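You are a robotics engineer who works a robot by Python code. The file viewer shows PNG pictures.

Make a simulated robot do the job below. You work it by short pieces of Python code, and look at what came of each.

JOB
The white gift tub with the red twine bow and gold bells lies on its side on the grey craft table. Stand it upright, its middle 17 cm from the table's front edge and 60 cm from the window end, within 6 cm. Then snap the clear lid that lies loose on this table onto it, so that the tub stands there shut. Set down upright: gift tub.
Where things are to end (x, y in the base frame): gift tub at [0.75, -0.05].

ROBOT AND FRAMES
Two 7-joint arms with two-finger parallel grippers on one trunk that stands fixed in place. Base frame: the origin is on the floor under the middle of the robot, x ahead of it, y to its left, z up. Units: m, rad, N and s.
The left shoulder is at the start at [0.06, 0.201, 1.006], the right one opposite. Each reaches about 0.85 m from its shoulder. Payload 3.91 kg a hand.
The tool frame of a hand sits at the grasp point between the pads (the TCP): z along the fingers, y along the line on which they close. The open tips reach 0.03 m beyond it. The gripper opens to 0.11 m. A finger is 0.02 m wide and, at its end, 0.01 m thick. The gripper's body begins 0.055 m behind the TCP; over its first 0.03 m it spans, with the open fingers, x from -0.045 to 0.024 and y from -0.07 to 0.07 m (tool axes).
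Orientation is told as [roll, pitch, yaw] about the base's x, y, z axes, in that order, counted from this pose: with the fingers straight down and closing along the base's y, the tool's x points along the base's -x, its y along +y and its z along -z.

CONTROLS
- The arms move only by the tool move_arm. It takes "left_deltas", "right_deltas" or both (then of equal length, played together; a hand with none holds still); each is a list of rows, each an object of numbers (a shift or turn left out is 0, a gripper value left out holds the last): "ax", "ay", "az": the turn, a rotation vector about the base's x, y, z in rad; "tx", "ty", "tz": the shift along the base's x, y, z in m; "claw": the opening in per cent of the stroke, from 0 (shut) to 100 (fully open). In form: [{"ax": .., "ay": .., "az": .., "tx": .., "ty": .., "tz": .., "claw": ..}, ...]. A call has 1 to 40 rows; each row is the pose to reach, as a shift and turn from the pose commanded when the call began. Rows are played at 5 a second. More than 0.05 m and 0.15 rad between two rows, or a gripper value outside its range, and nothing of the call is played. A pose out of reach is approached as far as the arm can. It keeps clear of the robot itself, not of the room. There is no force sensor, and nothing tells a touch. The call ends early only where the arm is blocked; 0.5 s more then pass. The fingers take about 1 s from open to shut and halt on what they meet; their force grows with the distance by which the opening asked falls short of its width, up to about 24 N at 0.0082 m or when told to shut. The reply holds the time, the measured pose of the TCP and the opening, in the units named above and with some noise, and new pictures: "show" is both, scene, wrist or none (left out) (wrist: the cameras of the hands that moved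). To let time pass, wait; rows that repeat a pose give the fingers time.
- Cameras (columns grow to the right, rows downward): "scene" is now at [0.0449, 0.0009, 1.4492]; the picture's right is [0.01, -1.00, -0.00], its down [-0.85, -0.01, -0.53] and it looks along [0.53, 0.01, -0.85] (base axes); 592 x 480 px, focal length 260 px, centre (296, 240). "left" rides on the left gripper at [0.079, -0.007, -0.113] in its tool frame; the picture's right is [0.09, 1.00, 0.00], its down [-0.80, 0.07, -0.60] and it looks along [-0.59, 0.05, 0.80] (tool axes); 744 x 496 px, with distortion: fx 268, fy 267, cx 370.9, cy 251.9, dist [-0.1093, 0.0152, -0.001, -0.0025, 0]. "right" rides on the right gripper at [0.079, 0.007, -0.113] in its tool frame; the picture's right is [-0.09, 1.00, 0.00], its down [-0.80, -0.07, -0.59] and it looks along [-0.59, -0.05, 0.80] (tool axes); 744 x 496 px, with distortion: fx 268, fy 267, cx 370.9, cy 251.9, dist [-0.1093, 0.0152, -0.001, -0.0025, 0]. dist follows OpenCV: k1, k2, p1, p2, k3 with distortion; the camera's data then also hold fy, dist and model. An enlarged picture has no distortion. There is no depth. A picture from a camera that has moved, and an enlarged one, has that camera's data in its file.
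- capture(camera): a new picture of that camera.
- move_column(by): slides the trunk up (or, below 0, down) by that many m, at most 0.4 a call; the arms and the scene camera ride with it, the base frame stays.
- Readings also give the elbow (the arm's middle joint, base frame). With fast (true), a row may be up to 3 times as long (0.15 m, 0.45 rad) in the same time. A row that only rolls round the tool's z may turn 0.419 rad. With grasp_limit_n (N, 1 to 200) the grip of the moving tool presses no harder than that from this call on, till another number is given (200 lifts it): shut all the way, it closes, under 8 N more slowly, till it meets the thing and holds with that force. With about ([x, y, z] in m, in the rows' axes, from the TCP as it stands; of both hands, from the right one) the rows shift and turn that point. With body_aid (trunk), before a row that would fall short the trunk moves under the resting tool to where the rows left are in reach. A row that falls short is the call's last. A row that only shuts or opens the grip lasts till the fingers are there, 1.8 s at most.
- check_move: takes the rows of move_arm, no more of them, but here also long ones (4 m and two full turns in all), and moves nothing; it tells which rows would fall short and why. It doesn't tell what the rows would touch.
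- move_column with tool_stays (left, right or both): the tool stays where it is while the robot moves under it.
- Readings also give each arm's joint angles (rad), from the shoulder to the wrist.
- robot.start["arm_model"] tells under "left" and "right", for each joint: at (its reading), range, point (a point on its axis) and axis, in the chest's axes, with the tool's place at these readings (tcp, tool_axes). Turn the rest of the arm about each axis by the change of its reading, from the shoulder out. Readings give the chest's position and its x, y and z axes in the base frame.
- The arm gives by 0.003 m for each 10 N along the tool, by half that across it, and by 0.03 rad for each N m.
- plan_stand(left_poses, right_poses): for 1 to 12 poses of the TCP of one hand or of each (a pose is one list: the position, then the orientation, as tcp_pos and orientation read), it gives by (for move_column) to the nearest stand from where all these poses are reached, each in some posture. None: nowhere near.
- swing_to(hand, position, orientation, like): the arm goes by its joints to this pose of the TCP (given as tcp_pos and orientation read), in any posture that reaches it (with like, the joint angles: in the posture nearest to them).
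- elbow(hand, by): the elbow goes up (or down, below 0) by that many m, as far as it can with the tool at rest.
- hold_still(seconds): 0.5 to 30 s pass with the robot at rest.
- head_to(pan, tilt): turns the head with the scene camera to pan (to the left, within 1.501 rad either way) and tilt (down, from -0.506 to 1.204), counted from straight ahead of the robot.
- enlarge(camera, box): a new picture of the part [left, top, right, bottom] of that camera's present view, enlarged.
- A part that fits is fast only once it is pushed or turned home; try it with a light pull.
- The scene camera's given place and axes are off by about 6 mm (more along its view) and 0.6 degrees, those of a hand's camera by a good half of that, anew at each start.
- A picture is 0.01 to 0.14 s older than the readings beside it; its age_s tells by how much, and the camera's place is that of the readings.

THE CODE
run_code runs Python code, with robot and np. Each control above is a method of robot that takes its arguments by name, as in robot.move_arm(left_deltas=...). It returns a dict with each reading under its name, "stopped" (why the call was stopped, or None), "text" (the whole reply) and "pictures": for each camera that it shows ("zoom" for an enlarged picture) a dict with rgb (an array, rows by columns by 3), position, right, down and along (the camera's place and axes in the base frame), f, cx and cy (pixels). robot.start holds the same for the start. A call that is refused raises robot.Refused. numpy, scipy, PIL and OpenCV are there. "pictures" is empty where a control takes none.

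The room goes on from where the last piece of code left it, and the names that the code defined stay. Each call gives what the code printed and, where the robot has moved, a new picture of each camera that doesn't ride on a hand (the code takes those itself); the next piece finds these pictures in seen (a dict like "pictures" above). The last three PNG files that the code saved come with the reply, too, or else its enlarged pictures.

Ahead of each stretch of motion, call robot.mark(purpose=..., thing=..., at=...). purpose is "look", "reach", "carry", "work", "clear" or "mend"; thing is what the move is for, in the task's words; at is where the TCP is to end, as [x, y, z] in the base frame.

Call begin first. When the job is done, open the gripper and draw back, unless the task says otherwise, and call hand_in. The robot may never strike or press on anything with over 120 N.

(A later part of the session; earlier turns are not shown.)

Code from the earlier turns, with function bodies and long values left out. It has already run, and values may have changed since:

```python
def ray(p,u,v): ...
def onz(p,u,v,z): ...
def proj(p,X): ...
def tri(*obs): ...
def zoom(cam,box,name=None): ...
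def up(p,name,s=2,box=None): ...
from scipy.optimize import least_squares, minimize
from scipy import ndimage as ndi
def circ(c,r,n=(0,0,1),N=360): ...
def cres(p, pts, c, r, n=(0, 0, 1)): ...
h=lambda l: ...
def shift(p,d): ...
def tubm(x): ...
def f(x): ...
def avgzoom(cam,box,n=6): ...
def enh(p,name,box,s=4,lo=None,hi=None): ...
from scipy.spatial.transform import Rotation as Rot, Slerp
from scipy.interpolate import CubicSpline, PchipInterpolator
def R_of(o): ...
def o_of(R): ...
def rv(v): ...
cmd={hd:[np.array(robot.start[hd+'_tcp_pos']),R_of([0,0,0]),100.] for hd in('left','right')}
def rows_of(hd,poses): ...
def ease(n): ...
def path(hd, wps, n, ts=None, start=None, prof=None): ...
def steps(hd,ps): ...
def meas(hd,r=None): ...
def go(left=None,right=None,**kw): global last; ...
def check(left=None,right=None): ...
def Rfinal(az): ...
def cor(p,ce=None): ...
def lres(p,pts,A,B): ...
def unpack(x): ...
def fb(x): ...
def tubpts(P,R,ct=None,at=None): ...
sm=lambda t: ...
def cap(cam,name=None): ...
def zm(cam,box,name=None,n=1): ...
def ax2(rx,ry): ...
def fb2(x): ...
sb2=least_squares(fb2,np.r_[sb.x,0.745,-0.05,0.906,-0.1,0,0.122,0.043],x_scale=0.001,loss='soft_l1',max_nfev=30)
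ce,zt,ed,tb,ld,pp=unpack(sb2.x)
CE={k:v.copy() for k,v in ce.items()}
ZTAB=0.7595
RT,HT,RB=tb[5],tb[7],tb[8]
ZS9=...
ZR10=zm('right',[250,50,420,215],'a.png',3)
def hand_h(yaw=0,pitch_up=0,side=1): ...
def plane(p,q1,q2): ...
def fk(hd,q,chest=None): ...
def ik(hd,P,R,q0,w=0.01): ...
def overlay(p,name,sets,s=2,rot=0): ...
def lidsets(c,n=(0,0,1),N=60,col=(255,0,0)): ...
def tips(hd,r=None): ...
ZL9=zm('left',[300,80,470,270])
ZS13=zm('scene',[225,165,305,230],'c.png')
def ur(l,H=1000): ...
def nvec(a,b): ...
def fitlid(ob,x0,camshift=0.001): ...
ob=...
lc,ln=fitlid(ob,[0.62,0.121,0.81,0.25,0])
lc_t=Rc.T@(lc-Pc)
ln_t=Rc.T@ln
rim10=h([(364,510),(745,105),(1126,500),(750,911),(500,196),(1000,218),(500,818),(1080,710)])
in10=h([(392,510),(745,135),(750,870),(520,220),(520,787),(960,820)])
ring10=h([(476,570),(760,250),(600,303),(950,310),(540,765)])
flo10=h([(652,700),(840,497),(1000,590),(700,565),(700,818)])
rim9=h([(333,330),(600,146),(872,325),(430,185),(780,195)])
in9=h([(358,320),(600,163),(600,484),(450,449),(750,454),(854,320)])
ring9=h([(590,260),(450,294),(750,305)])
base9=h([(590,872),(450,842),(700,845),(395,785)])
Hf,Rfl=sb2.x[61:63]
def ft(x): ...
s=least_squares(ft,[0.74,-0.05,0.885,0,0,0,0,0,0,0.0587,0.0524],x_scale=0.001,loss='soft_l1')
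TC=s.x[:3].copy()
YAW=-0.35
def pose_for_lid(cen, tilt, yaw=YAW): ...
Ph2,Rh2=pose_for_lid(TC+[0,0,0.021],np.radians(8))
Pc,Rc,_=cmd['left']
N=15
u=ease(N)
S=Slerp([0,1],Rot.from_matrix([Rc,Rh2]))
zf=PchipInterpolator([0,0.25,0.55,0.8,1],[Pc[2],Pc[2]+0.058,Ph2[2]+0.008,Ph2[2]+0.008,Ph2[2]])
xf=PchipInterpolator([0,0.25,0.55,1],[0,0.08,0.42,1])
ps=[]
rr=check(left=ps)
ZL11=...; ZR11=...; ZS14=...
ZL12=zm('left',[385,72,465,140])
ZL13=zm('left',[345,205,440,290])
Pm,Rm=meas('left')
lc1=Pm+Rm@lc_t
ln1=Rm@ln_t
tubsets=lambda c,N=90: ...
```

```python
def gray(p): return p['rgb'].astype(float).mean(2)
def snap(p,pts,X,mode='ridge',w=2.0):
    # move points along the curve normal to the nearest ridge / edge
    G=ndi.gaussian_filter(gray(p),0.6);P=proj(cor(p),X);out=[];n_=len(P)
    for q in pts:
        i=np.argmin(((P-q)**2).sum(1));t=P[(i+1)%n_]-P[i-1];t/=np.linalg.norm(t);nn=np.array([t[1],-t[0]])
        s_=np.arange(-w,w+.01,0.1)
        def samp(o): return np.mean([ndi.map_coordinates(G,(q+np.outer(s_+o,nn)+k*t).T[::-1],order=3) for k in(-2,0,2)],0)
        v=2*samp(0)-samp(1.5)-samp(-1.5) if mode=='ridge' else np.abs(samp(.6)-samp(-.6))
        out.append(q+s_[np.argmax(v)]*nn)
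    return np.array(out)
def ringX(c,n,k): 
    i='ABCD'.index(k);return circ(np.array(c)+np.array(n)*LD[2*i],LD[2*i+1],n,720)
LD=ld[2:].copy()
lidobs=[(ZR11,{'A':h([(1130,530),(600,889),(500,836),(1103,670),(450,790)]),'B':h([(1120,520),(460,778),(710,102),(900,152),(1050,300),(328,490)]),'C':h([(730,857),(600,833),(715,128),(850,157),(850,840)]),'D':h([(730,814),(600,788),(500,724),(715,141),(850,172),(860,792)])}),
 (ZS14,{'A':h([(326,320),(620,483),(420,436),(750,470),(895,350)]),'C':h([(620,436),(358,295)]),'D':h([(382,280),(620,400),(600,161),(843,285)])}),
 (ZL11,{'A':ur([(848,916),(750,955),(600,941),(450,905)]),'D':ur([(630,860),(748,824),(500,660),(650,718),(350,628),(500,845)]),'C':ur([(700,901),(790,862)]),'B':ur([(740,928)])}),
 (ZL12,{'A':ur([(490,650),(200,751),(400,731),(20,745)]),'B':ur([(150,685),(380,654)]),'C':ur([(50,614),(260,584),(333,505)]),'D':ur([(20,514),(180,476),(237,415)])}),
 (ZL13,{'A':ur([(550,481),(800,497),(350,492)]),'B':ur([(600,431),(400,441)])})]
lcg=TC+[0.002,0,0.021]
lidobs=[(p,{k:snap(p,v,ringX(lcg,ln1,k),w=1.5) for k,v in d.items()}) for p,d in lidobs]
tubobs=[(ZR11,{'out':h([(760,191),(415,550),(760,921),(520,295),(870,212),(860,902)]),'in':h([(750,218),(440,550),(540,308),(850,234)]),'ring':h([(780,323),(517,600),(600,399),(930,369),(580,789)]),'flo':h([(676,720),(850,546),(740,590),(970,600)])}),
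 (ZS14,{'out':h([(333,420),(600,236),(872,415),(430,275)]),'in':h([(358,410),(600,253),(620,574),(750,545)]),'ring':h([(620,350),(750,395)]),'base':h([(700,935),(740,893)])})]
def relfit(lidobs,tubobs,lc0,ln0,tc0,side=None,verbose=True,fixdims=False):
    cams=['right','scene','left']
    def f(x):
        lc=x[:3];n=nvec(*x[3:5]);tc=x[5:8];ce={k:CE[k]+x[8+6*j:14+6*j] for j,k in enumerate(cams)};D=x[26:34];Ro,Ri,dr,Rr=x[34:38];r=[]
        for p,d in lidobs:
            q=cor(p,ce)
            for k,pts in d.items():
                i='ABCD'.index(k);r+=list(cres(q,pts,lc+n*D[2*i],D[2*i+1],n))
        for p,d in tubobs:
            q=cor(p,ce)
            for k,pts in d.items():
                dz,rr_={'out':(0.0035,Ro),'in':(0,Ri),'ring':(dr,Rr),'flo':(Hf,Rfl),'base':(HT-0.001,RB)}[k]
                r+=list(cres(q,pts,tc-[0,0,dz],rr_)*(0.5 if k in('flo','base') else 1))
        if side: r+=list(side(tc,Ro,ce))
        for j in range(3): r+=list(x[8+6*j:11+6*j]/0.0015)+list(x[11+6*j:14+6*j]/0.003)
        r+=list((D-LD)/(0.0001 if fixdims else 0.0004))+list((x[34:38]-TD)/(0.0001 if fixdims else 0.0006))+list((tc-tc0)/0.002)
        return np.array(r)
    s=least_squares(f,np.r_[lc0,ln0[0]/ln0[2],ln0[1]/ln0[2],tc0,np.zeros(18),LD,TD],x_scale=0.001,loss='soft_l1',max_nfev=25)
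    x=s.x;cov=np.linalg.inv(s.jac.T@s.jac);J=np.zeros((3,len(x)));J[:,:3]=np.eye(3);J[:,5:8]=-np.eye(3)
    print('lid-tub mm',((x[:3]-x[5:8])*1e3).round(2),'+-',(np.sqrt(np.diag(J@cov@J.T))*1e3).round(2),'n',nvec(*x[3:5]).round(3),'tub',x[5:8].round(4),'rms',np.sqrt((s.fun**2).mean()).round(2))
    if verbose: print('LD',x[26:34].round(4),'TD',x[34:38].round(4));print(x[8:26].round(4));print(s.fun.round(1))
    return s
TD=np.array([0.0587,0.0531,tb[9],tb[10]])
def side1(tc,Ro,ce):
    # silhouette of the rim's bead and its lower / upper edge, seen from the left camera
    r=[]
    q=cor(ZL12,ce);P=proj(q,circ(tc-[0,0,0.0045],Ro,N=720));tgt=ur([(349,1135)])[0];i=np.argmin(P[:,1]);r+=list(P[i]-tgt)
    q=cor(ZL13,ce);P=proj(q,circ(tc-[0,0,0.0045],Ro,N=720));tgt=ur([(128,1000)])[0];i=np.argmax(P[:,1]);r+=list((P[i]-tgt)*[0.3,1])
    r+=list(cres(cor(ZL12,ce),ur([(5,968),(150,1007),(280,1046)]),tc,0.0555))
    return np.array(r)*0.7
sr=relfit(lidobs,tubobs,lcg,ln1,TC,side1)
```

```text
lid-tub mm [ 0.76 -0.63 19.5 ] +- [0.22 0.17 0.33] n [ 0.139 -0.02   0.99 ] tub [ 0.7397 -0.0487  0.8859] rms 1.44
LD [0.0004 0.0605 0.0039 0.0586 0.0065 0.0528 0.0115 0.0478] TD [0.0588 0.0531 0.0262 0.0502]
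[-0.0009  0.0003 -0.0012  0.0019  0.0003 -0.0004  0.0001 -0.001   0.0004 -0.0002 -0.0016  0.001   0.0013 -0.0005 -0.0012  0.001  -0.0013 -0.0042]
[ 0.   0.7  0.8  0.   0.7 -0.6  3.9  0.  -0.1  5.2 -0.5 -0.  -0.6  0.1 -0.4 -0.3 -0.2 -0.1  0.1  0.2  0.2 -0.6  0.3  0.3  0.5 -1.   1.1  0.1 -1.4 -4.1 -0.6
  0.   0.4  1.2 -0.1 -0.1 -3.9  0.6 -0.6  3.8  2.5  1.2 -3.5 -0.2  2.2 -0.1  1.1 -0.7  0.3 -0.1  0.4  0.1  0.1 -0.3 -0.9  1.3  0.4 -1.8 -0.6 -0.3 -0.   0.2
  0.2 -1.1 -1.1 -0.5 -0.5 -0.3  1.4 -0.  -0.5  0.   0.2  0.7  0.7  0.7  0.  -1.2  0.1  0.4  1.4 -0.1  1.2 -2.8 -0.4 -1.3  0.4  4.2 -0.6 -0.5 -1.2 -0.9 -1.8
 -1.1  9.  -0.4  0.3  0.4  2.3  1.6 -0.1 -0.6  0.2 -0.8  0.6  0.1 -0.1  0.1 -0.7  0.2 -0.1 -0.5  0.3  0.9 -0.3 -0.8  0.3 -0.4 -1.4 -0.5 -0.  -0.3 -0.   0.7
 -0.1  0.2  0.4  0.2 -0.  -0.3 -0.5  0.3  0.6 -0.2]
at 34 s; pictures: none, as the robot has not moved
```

```python
x=sr.x;ceR={k:CE[k]+x[8+6*j:14+6*j] for j,k in enumerate(['right','scene','left'])}
lc2=x[:3].copy();ln2=nvec(*x[3:5]);TC=x[5:8].copy();LD=x[26:34].copy();TD=x[34:38].copy();CE=ceR;ld[2:]=LD
Pm,Rm=meas('left')
def toolpt(p,X,Y,xt=0.01):
    o,d=ray(cor(p),*ur([(X,Y)])[0]);o=Rm.T@(o-Pm);d=Rm.T@d;return o+d*(xt-o[0])/d[0]
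for nm,p,X,Y in(('tip pad corner low',ZL11,332,692),('tip pad corner up',ZL11,340,627),('step top',ZL13,735,772),('step bottom',ZL13,708,868),('mid',ZL13,470,906),('mid2',ZL13,340,942),('back',ZL13,45,1000),('tip round',ZL11,310,772)):
    print(nm,(toolpt(p,X,Y)*1e3).round(1))
print('lid in tool',Rm.T@(lc2-Pm),Rm.T@ln2)
print('near A in tool',Rm.T@(circ(lc2,0.0605,ln2)-Pm)[np.argmin((circ(lc2,0.0605,ln2)-Pm)@Rm[:,2])])
overlay(ZR11,'a.png',lidsets(lc2,ln2,90)+tubsets(TC))
overlay(ZL11,'b.png',lidsets(lc2,ln2,90)+tubsets(TC)+[(tips('left'),(0,255,0))],2,-1)
```

```text
tip pad corner low [10.   4.2 28.6]
tip pad corner up [10.  -3.6 29.3]
step top [10.  13.6  2.4]
step bottom [10.  17.8  0.7]
mid [ 10.   17.5 -17.2]
mid2 [ 10.   18.  -25.4]
back [ 10.   18.1 -41.2]
tip round [10.  13.6 24.5]
lid in tool [0.00062    0.02616466 0.06885228] [-0.00062796 -0.91771588  0.39723692]
near A in tool [0.00110881 0.00213233 0.01333239]
at 34 s; pictures: a.png, b.png
```

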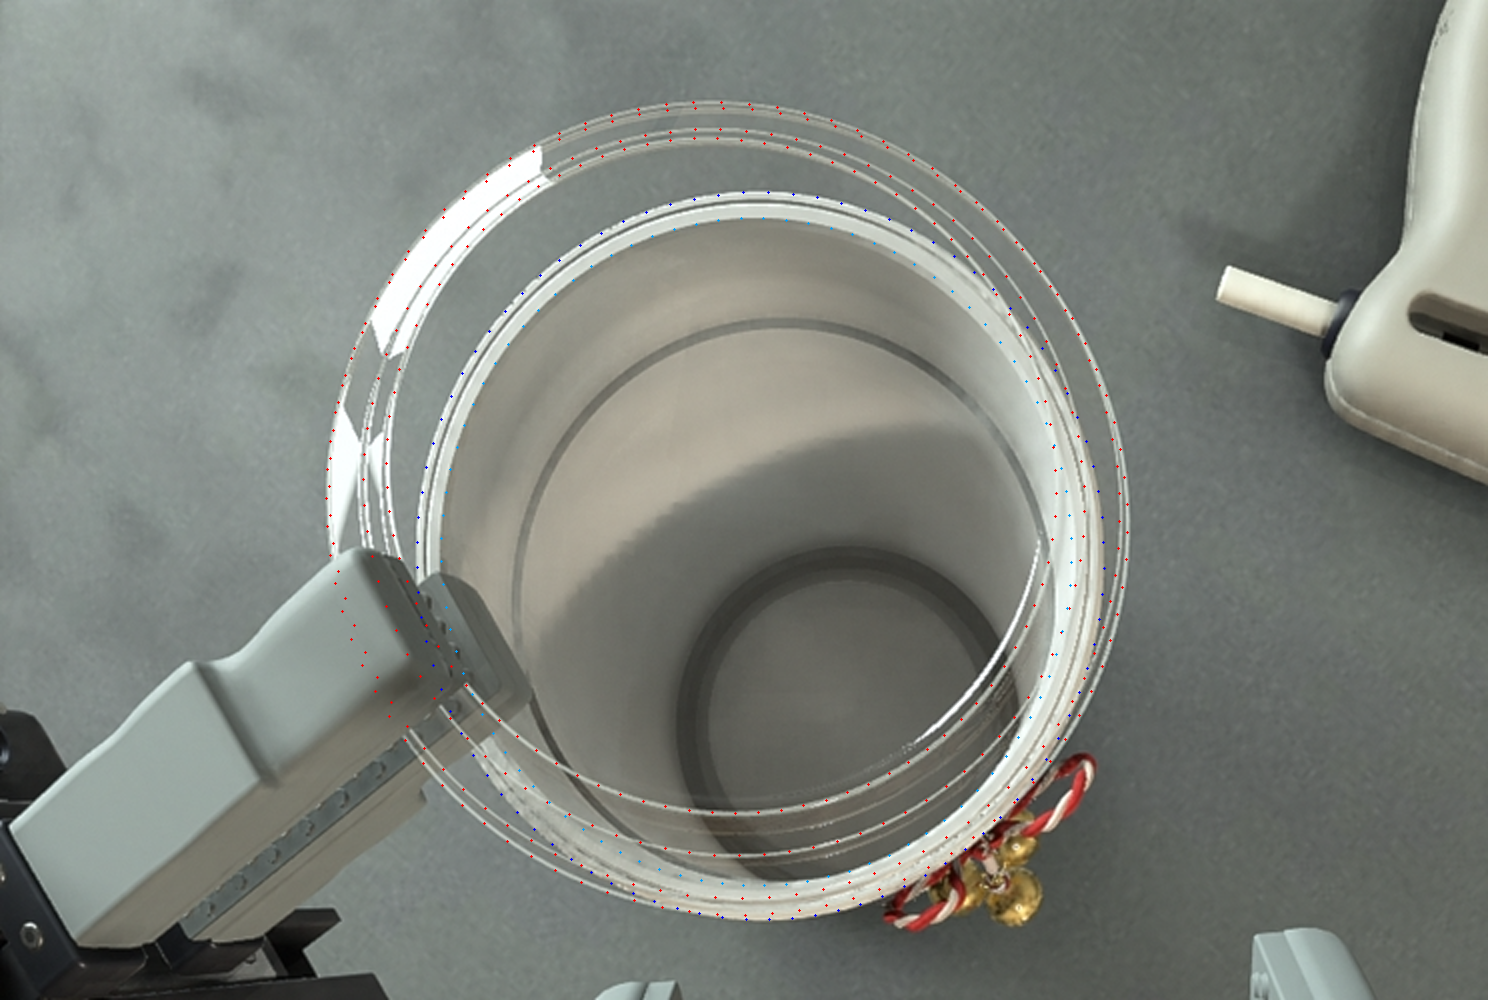

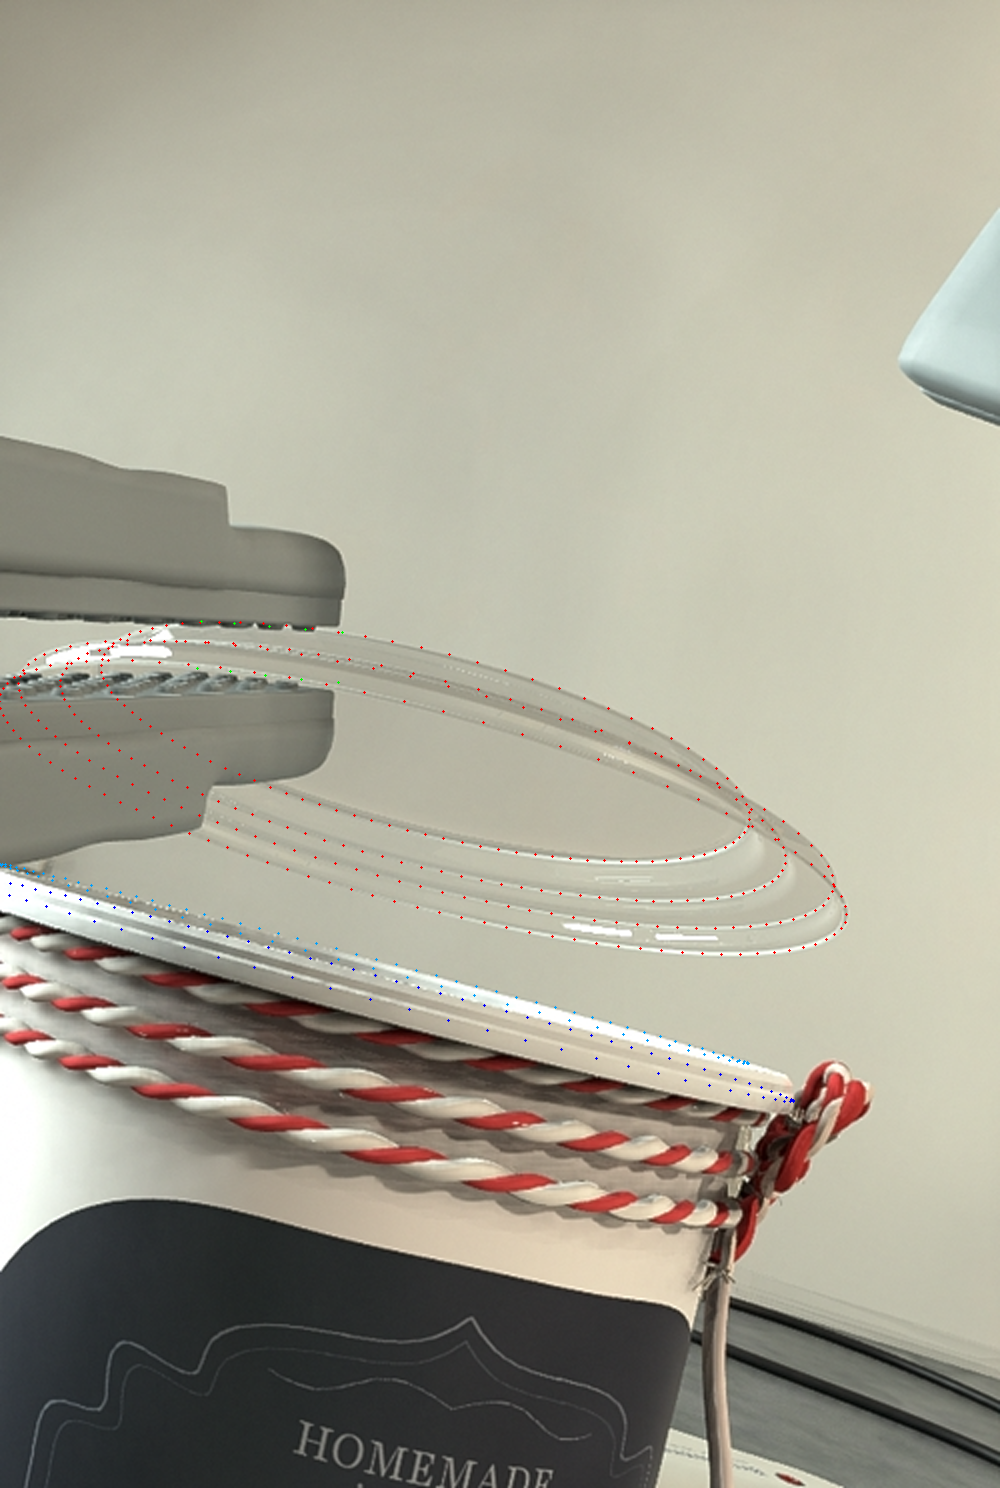

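```python
fw=np.array([np.cos(YAW),np.sin(YAW),0]);lat=np.array([-np.sin(YAW),np.cos(YAW),0]);UP=np.array([0,0,1.])
nd=np.sin(np.radians(8))*fw+np.cos(np.radians(8))*UP
w=np.cross(ln2,nd);Mr=rv(w)
Pc,Rc,_=cmd['left']
lc_t=Rm.T@(lc2-Pm);ln_t=Rm.T@ln2
ldes=TC+0.0008*fw+0.0054*UP
Rn=Mr@Rc;Pn=Pc+(ldes-lc2)+Rc@lc_t-Rn@lc_t
print(Pn-Pc,w)
robot.mark(purpose='carry',thing='clear lid',at=[float(v) for v in Pn])
ps=path('left',[(Pn+[0,0,0.006],Rn,0),(Pn,Rn,0)],7,ts=[0,0.55,1])
r=go(left=ps)
ZL14=zm('left',[300,80,470,270]);overlay(ZL14,'a.png',[],2,-1)
ZR12=zm('right',[245,35,420,215],'b.png')
ZS15=zm('scene',[285,122,345,186],'c.png')
```

```text
[ 0.00004472  0.00044483 -0.01390116] [ 0.02755871 -0.00776456 -0.00401249]
left pos [ 0.6727 -0.0248  0.8985] err mm [-1.5 -0.6  0.6] rot err [-0.001 -0.001  0.002] gap 0.0061 q [0.244, 1.463, 0.665, 1.482, -0.604, -1.148, 0.817] elbow [0.3865, 0.2892, 1.0113]
t 35.5 stopped None chest [0.0025, -0.0006, 1.0044]
at 36 s; pictures: scene, a.png, b.png, c.png
```

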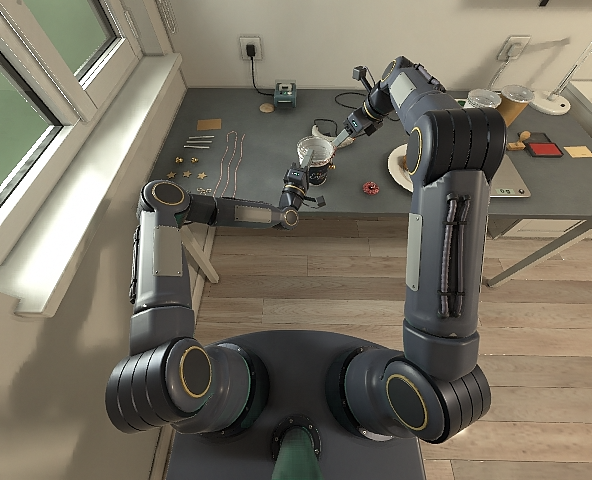

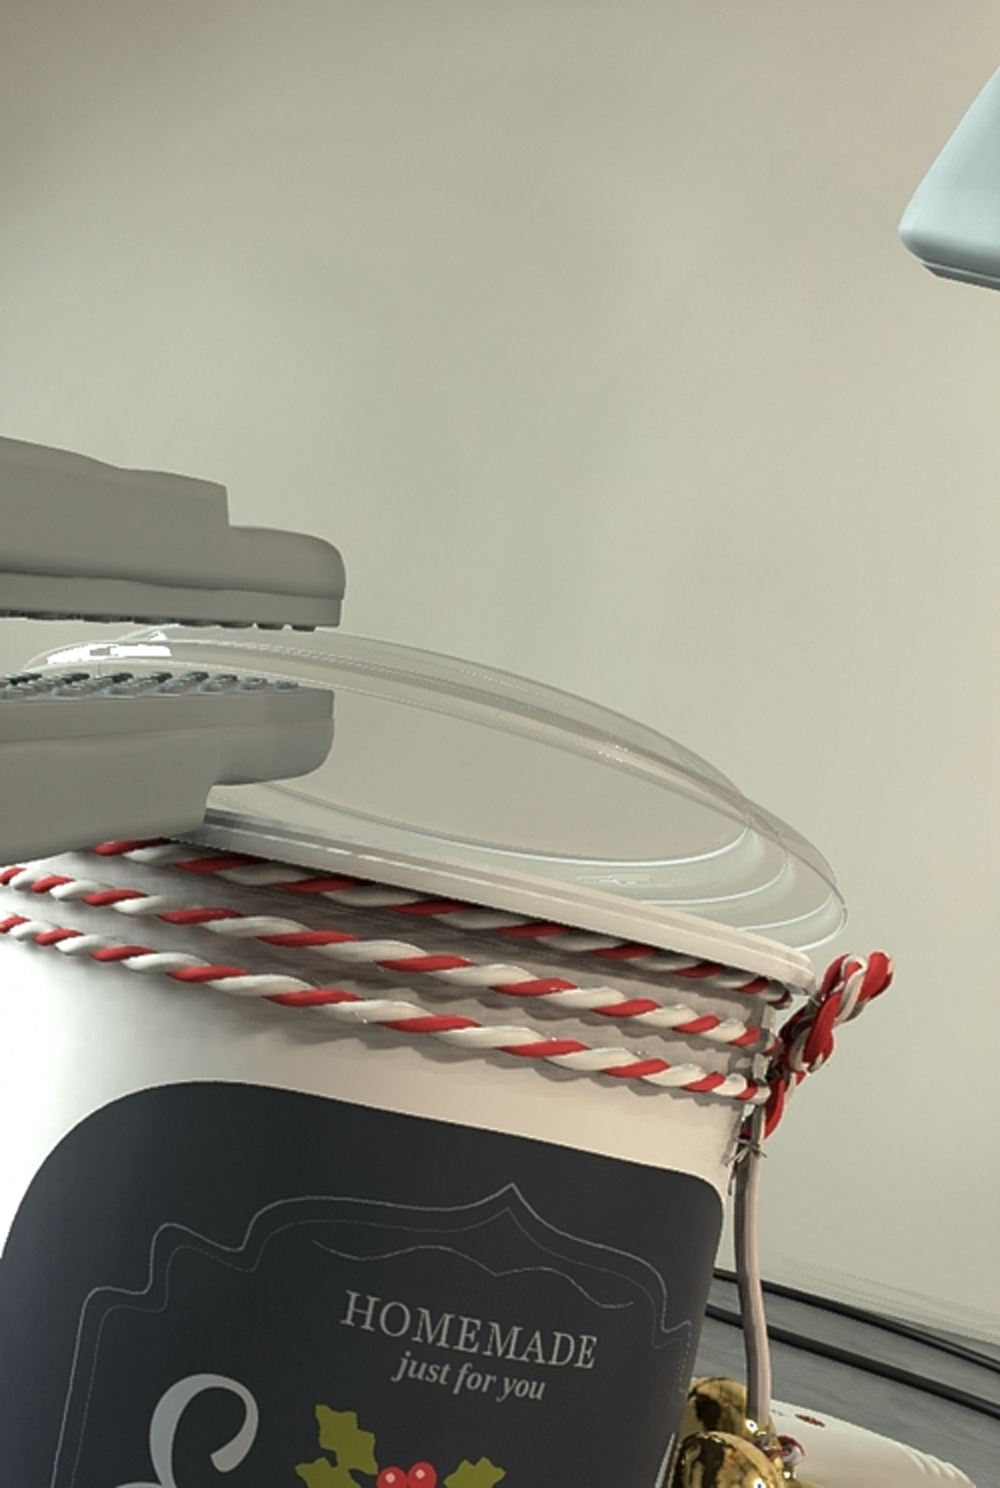

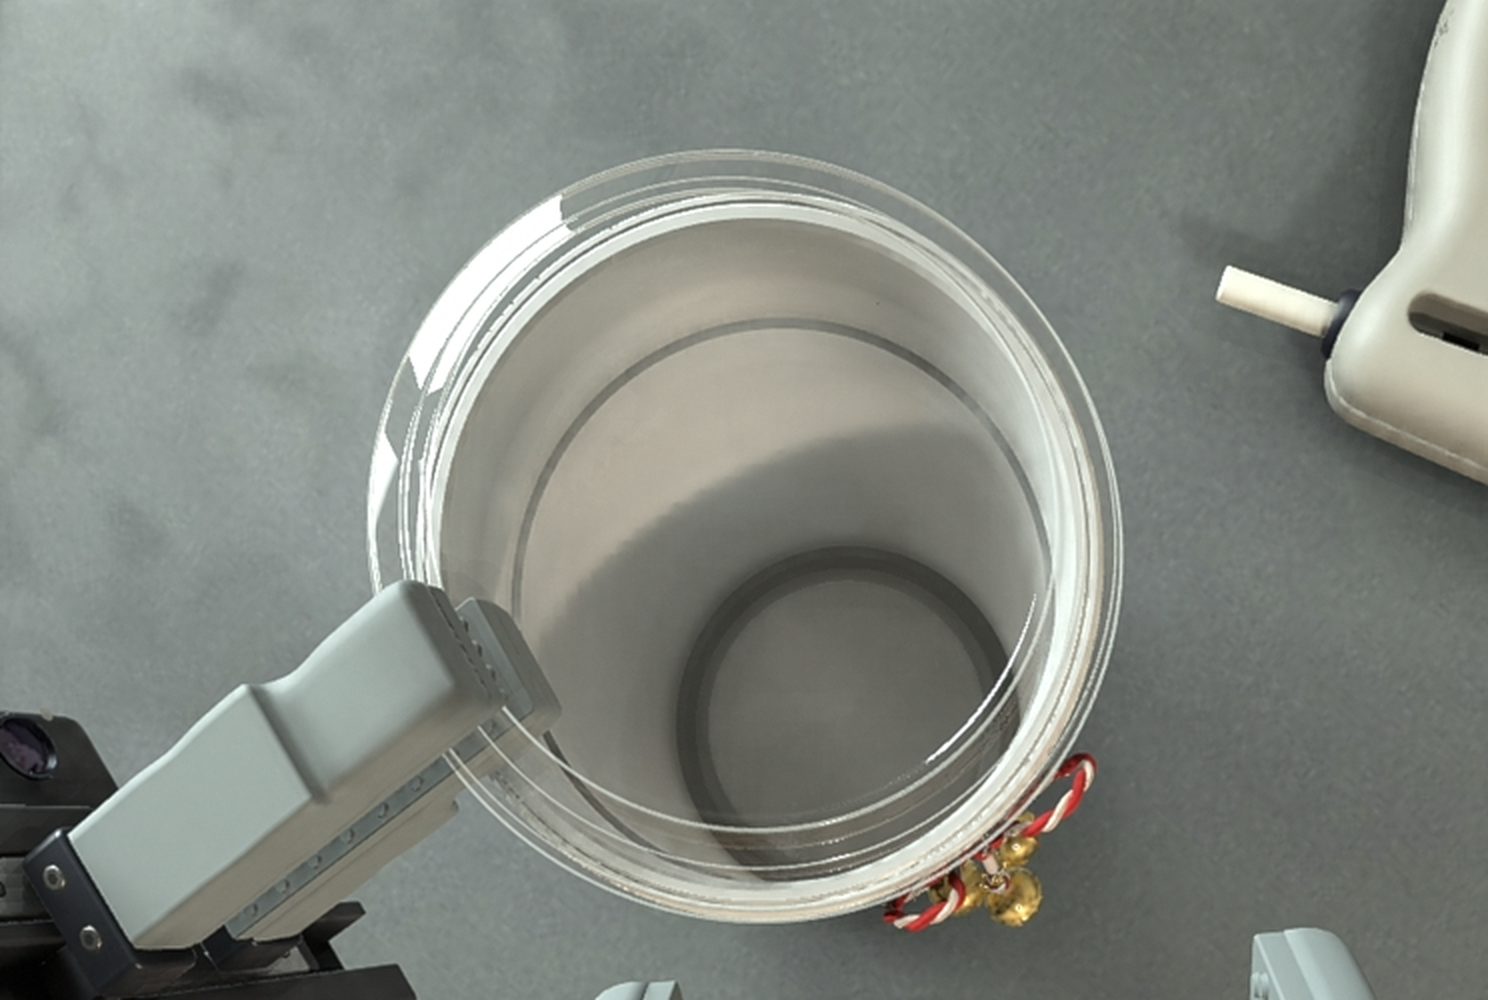

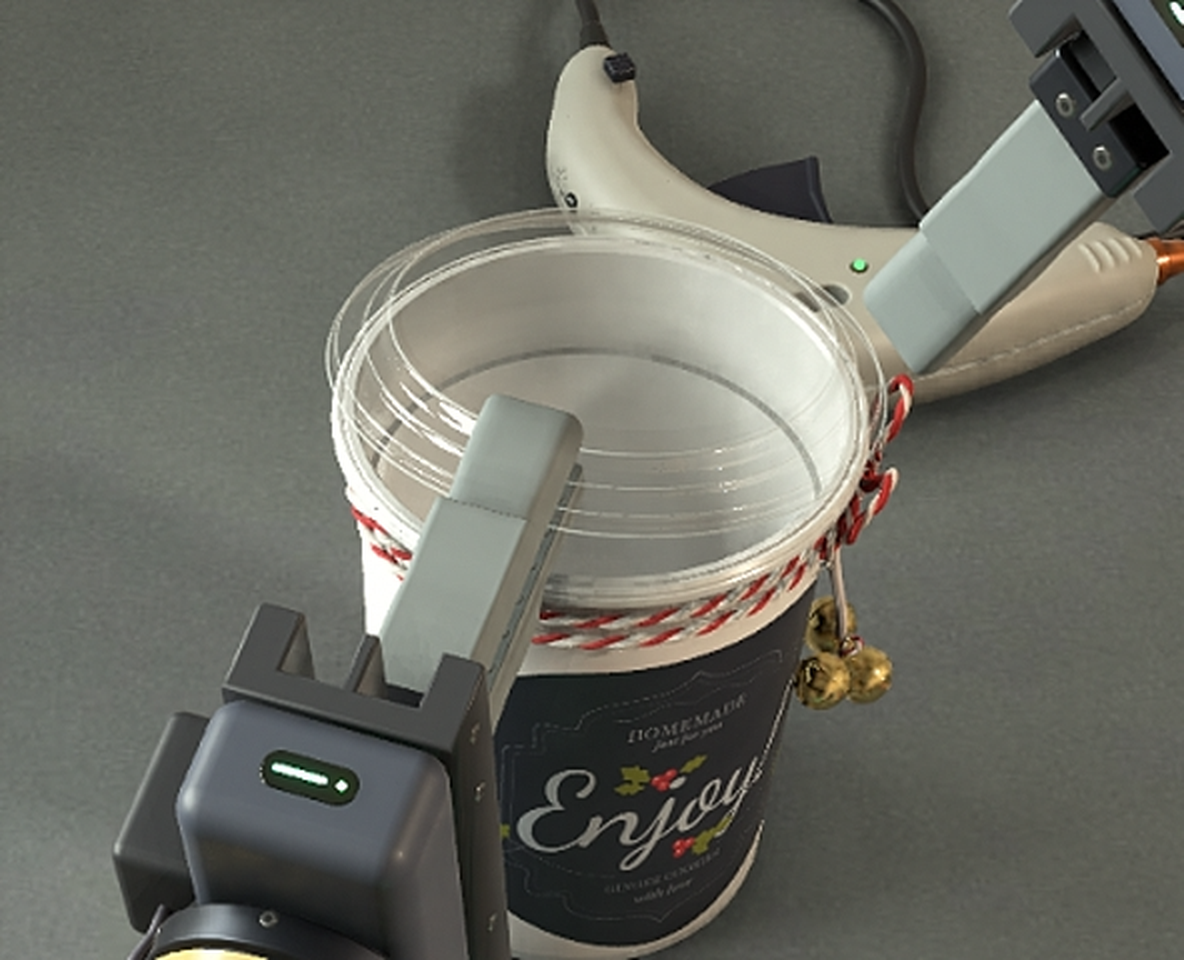

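```python
def same(p,ref):
    q=dict(ref);q['rgb']=p['rgb']
    for k in('f','cx','cy'): q[k]=p[k]
    return q
def fitlid2(ob,lc0,ln0,do_snap=True):
    if do_snap: ob=[(p,{k:snap(p,v,ringX(lc0,ln0,k),w=1.5) for k,v in d.items()}) for p,d in ob]
    def f(x):
        n=nvec(*x[3:5]);r=[]
        for p,d in ob:
            q=cor(p)
            for k,pts in d.items():
                i='ABCD'.index(k);r+=list(cres(q,pts,x[:3]+n*LD[2*i],LD[2*i+1],n))
        return np.array(r)
    s=least_squares(f,np.r_[lc0,ln0[0]/ln0[2],ln0[1]/ln0[2]],x_scale=0.001,loss='soft_l1')
    c=s.x[:3];n=nvec(*s.x[3:5]);d=(c-TC)*1e3
    print('lid-tub mm fw,lat,up',round(d@fw,2),round(d@lat,2),round(d[2],2),'n fw,lat',round(n@fw,3),round(n@lat,3),s.fun.round(1))
    return c,n
qR=same(ZR12,ZR11);qS=same(ZS15,ZS14)
lc3,ln3=fitlid2([(qR,{'A':h([(1124,550),(770,923),(600,893),(500,825)]),'B':h([(1114,540),(730,150),(900,192),(1050,340),(367,520),(500,812)]),'C':h([(750,867),(600,830),(735,176)]),'D':h([(750,830),(600,791),(530,737),(735,188)])}),
 (qS,{'A':h([(326,360),(620,535),(750,519),(886,400),(400,468)]),'C':h([(620,489)]),'D':h([(620,454),(600,209),(381,325)])})],ldes,nd)
overlay(qR,'a.png',lidsets(lc3,ln3,90)+tubsets(TC))
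ZL15=zm('left',[385,80,445,200]);overlay(ZL15,'b.png',[],2,-1)
overlay(ZL14,'c.png',lidsets(lc3,ln3,90)+tubsets(TC),2,-1)
```

```text
lid-tub mm fw,lat,up 0.98 -0.3 7.06 n fw,lat 0.137 0.003 [-0.5  0.7 -3.3  0.5 -0.9  0.   0.   4.   0.2 -3.5 -0.5  0.4 -0.2 -0.5  0.3  0.8 -0.1  0.6 -0.1  3.1  1.4  0.9 -0.4 -1.  -0.3 -5.6]
at 36 s; pictures: a.png, b.png, c.png
```

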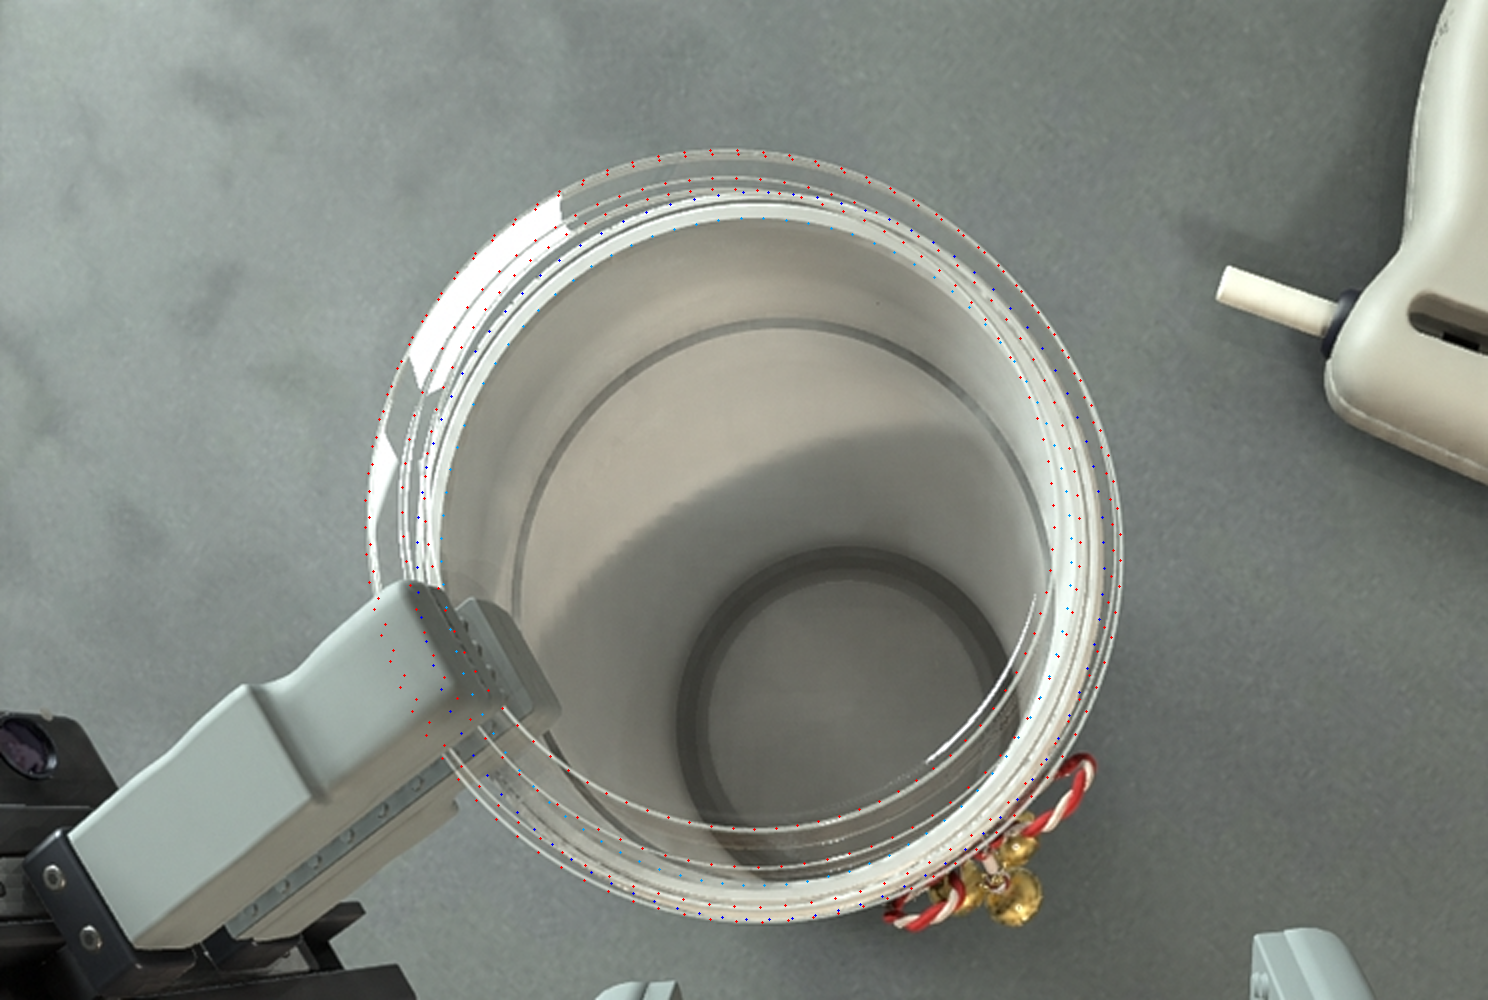

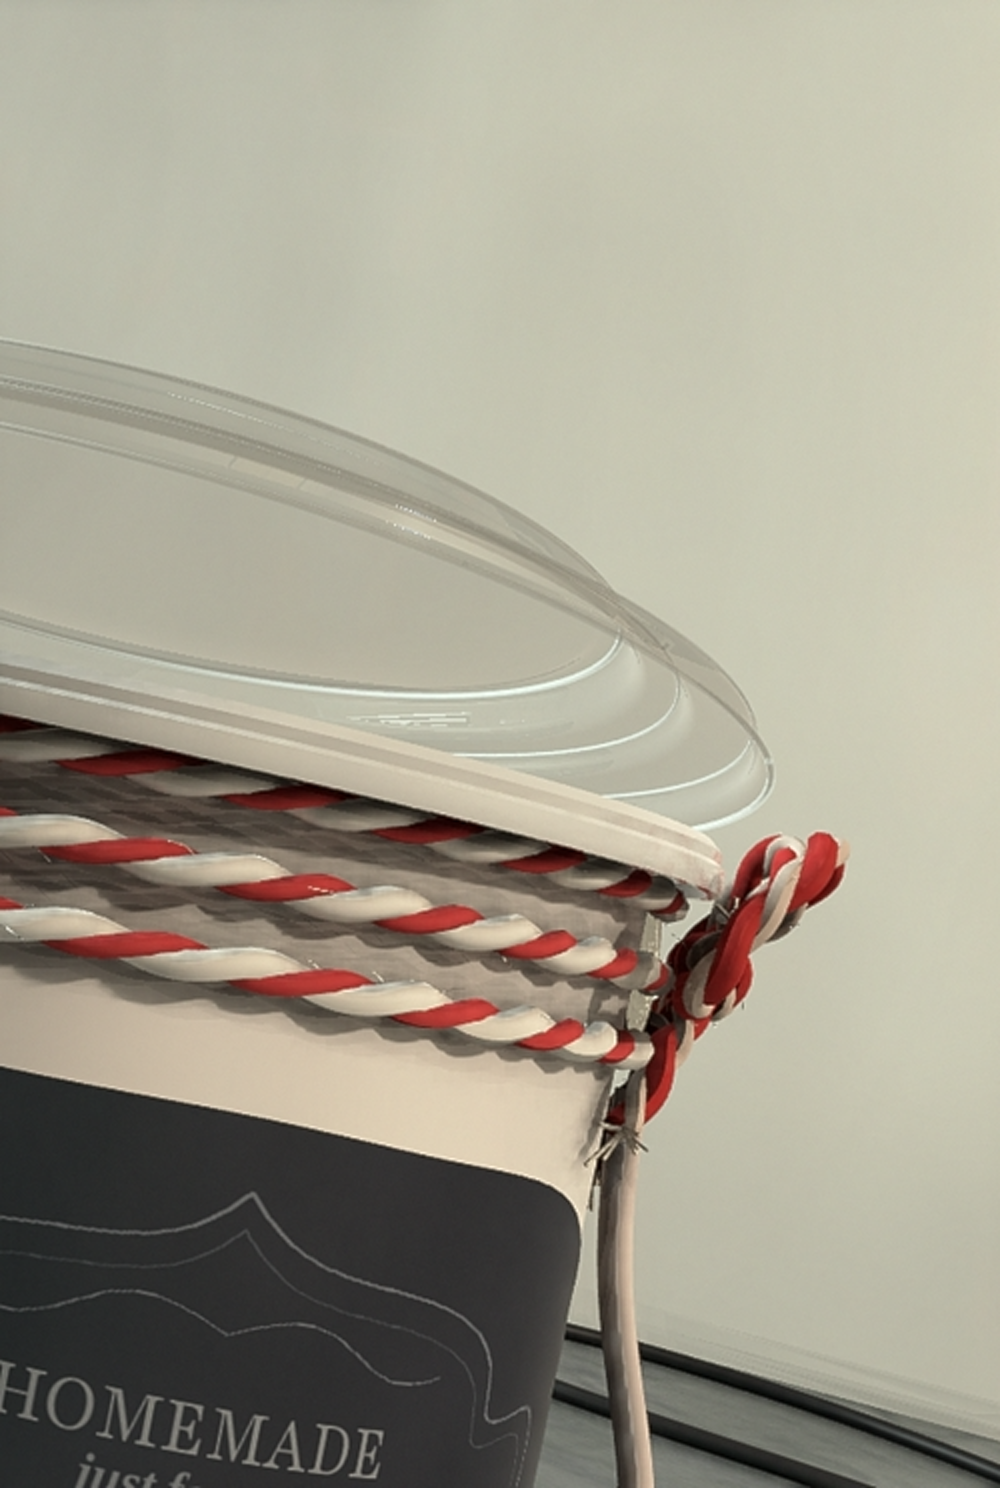

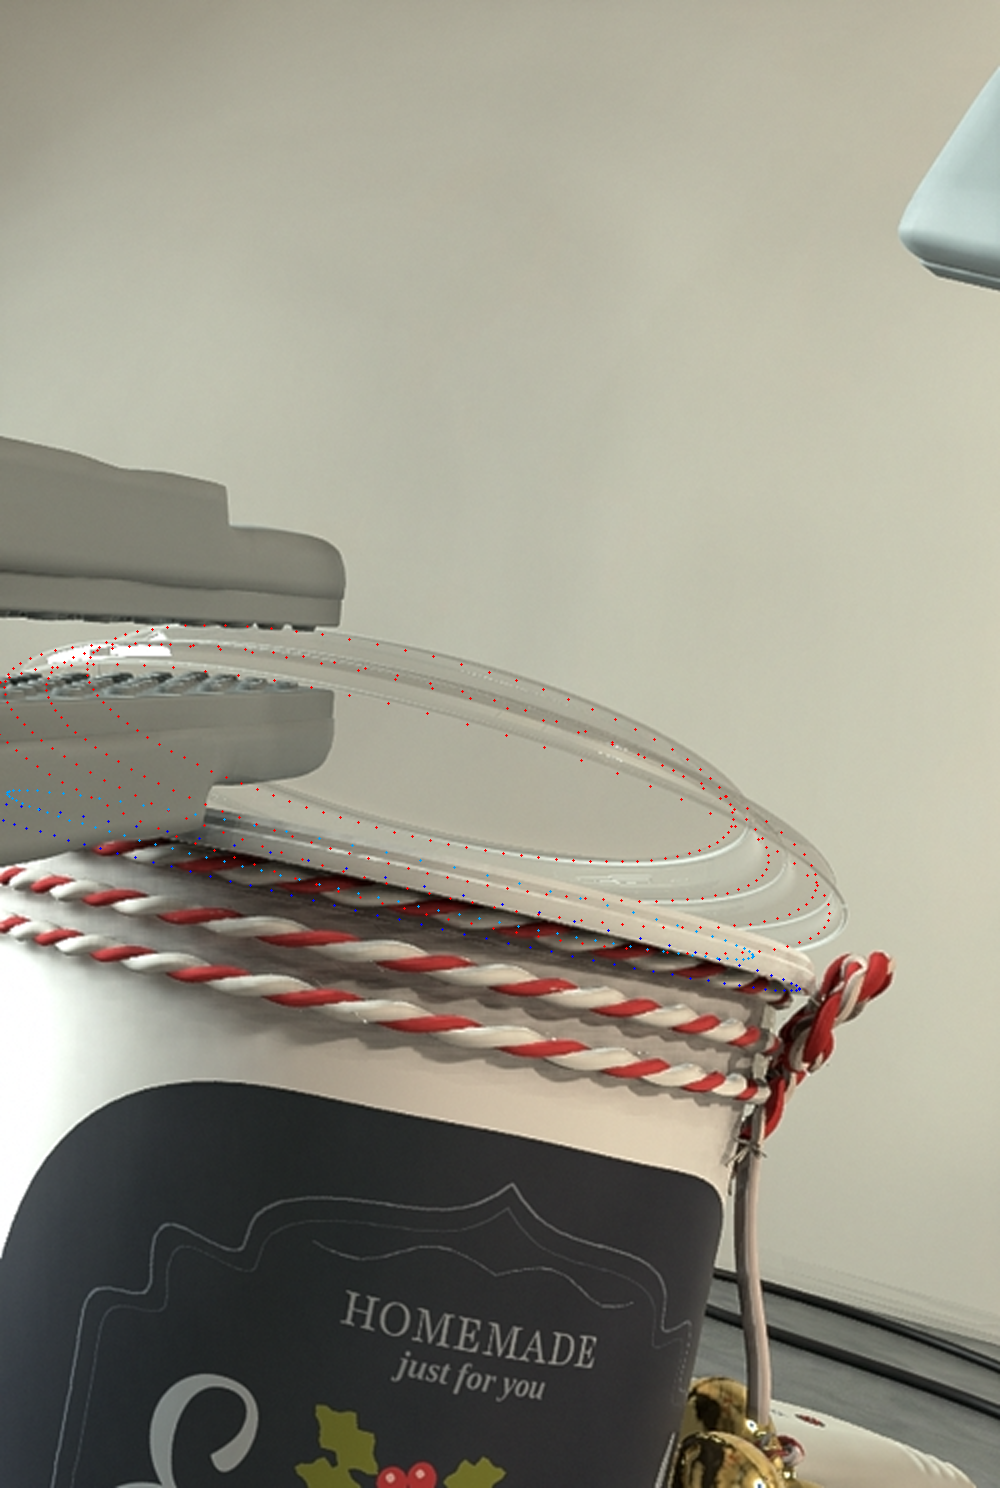

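```python
Pc,Rc,_=cmd['left']
Po=Pc+[0,0,0.0006]
Pb=Po-0.03*Rc[:,2]
robot.mark(purpose='clear',thing='clear lid',at=[float(v) for v in Pb])
r=go(left=[(Po,Rc,10)])
ZL16=zm('left',[300,80,470,270]);overlay(ZL16,'a.png',[],2,-1)
ZR13=zm('right',[245,35,420,215],'b.png')
```

```text
left pos [ 0.6727 -0.0248  0.8986] err mm [-1.5 -0.6  0.1] rot err [-0.    -0.001  0.002] gap 0.0112 q [0.244, 1.463, 0.665, 1.482, -0.604, -1.148, 0.815] elbow [0.3865, 0.2892, 1.0113]
t 36.3 stopped None chest [0.0025, -0.0006, 1.0044]
at 36 s; pictures: scene, a.png, b.png
```

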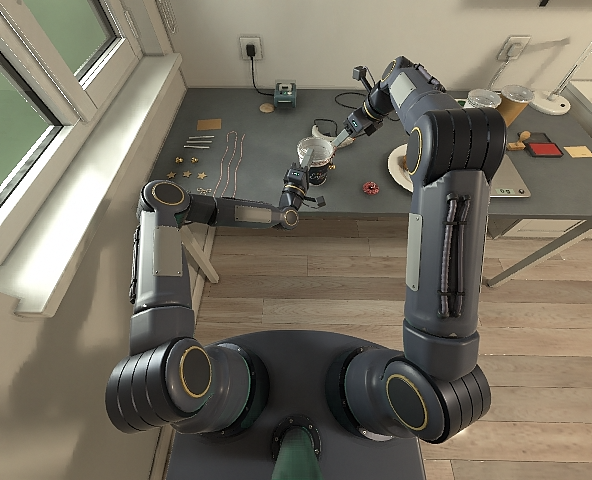

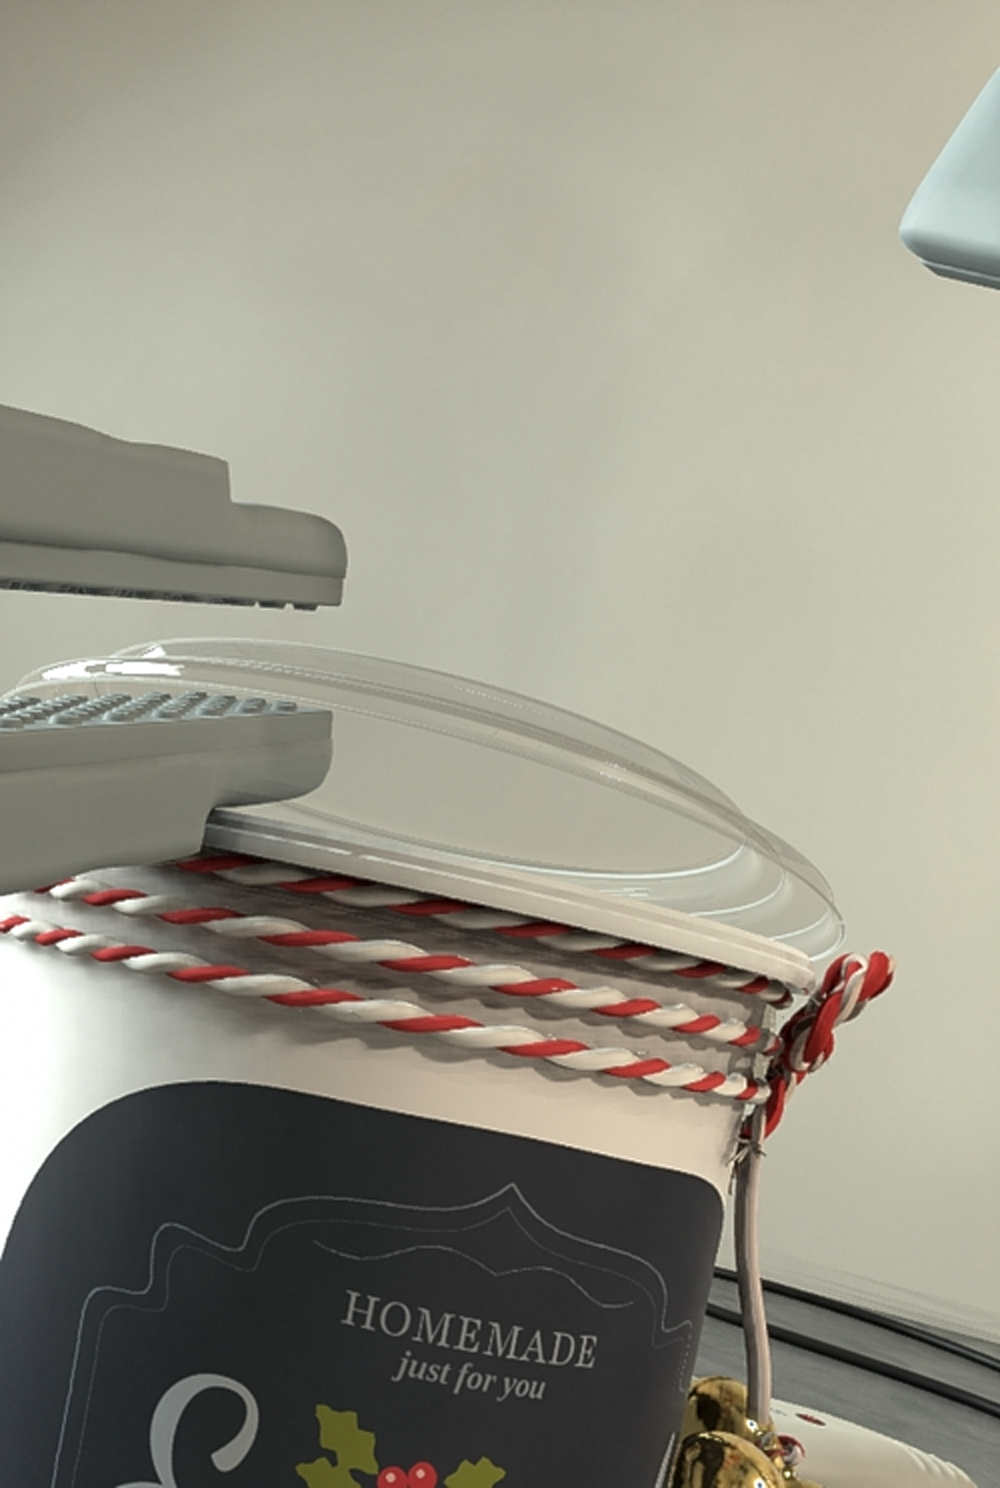

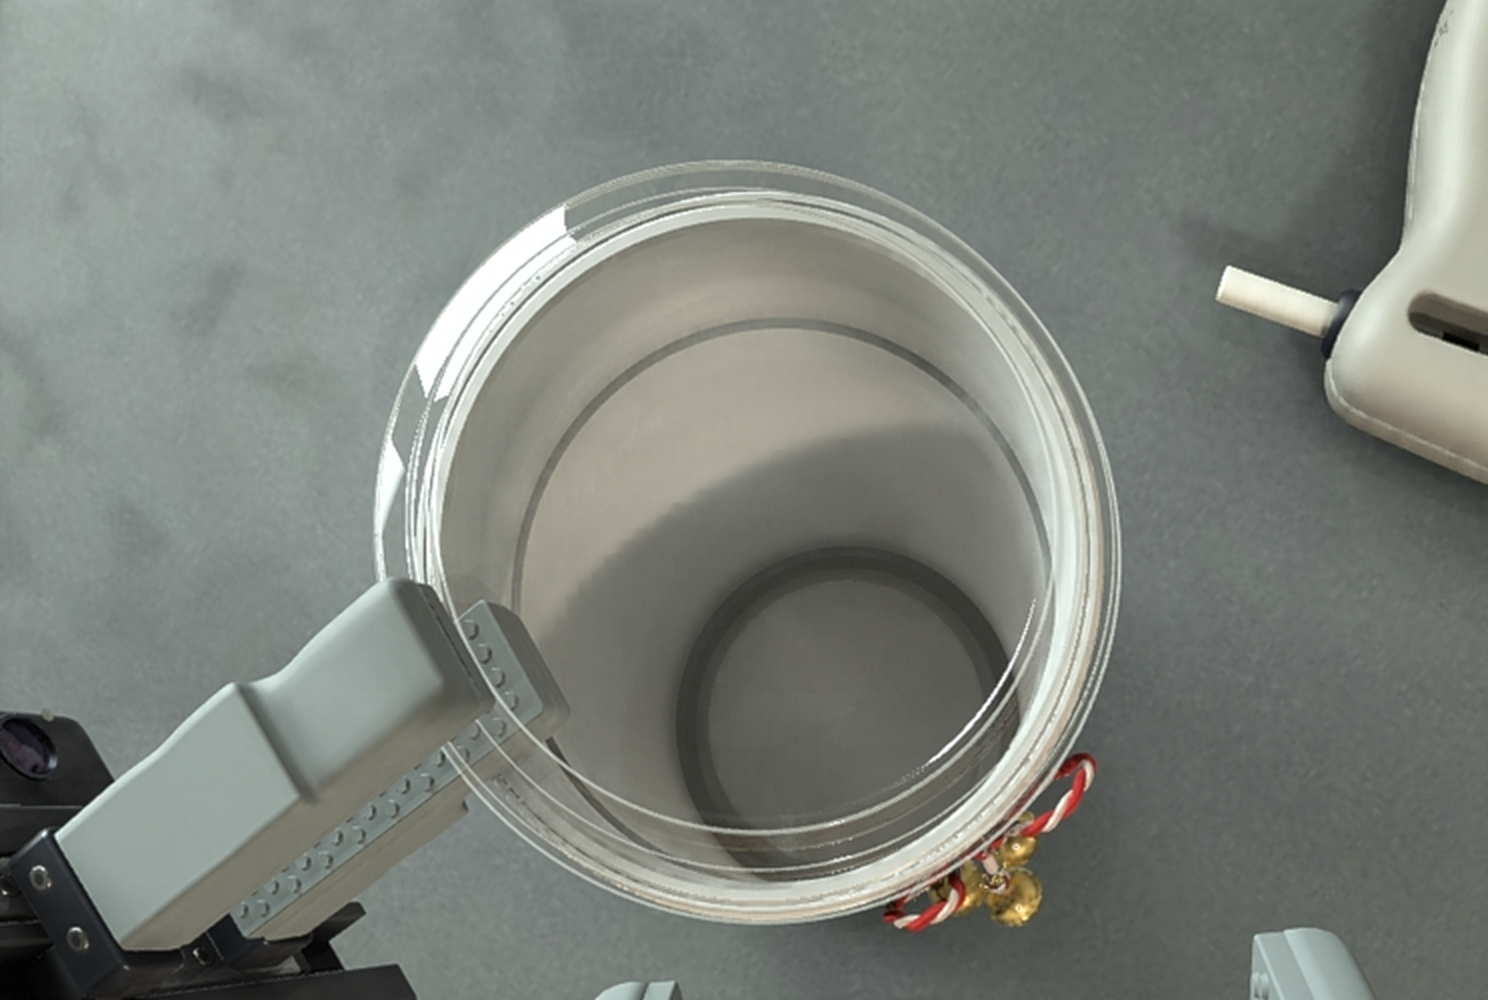

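```python
Pc,Rc,_=cmd['left']
r=go(left=[(Pc-d*Rc[:,2],Rc,10) for d in(0.002,0.005,0.008,0.010)])
ZL17=zm('left',[300,80,470,270]);overlay(ZL17,'a.png',[],2,-1)
ZR14=zm('right',[245,35,420,215],'b.png')
```

```text
left pos [ 0.662  -0.021   0.8977] err mm [-3.2 -0.2  1.8] rot err [-0.    -0.001  0.002] gap 0.0112 q [0.258, 1.457, 0.661, 1.52, -0.606, -1.173, 0.805] elbow [0.3842, 0.2949, 1.0135]
t 37.5 stopped None chest [0.0025, -0.0005, 1.0044]
at 38 s; pictures: scene, a.png, b.png
```

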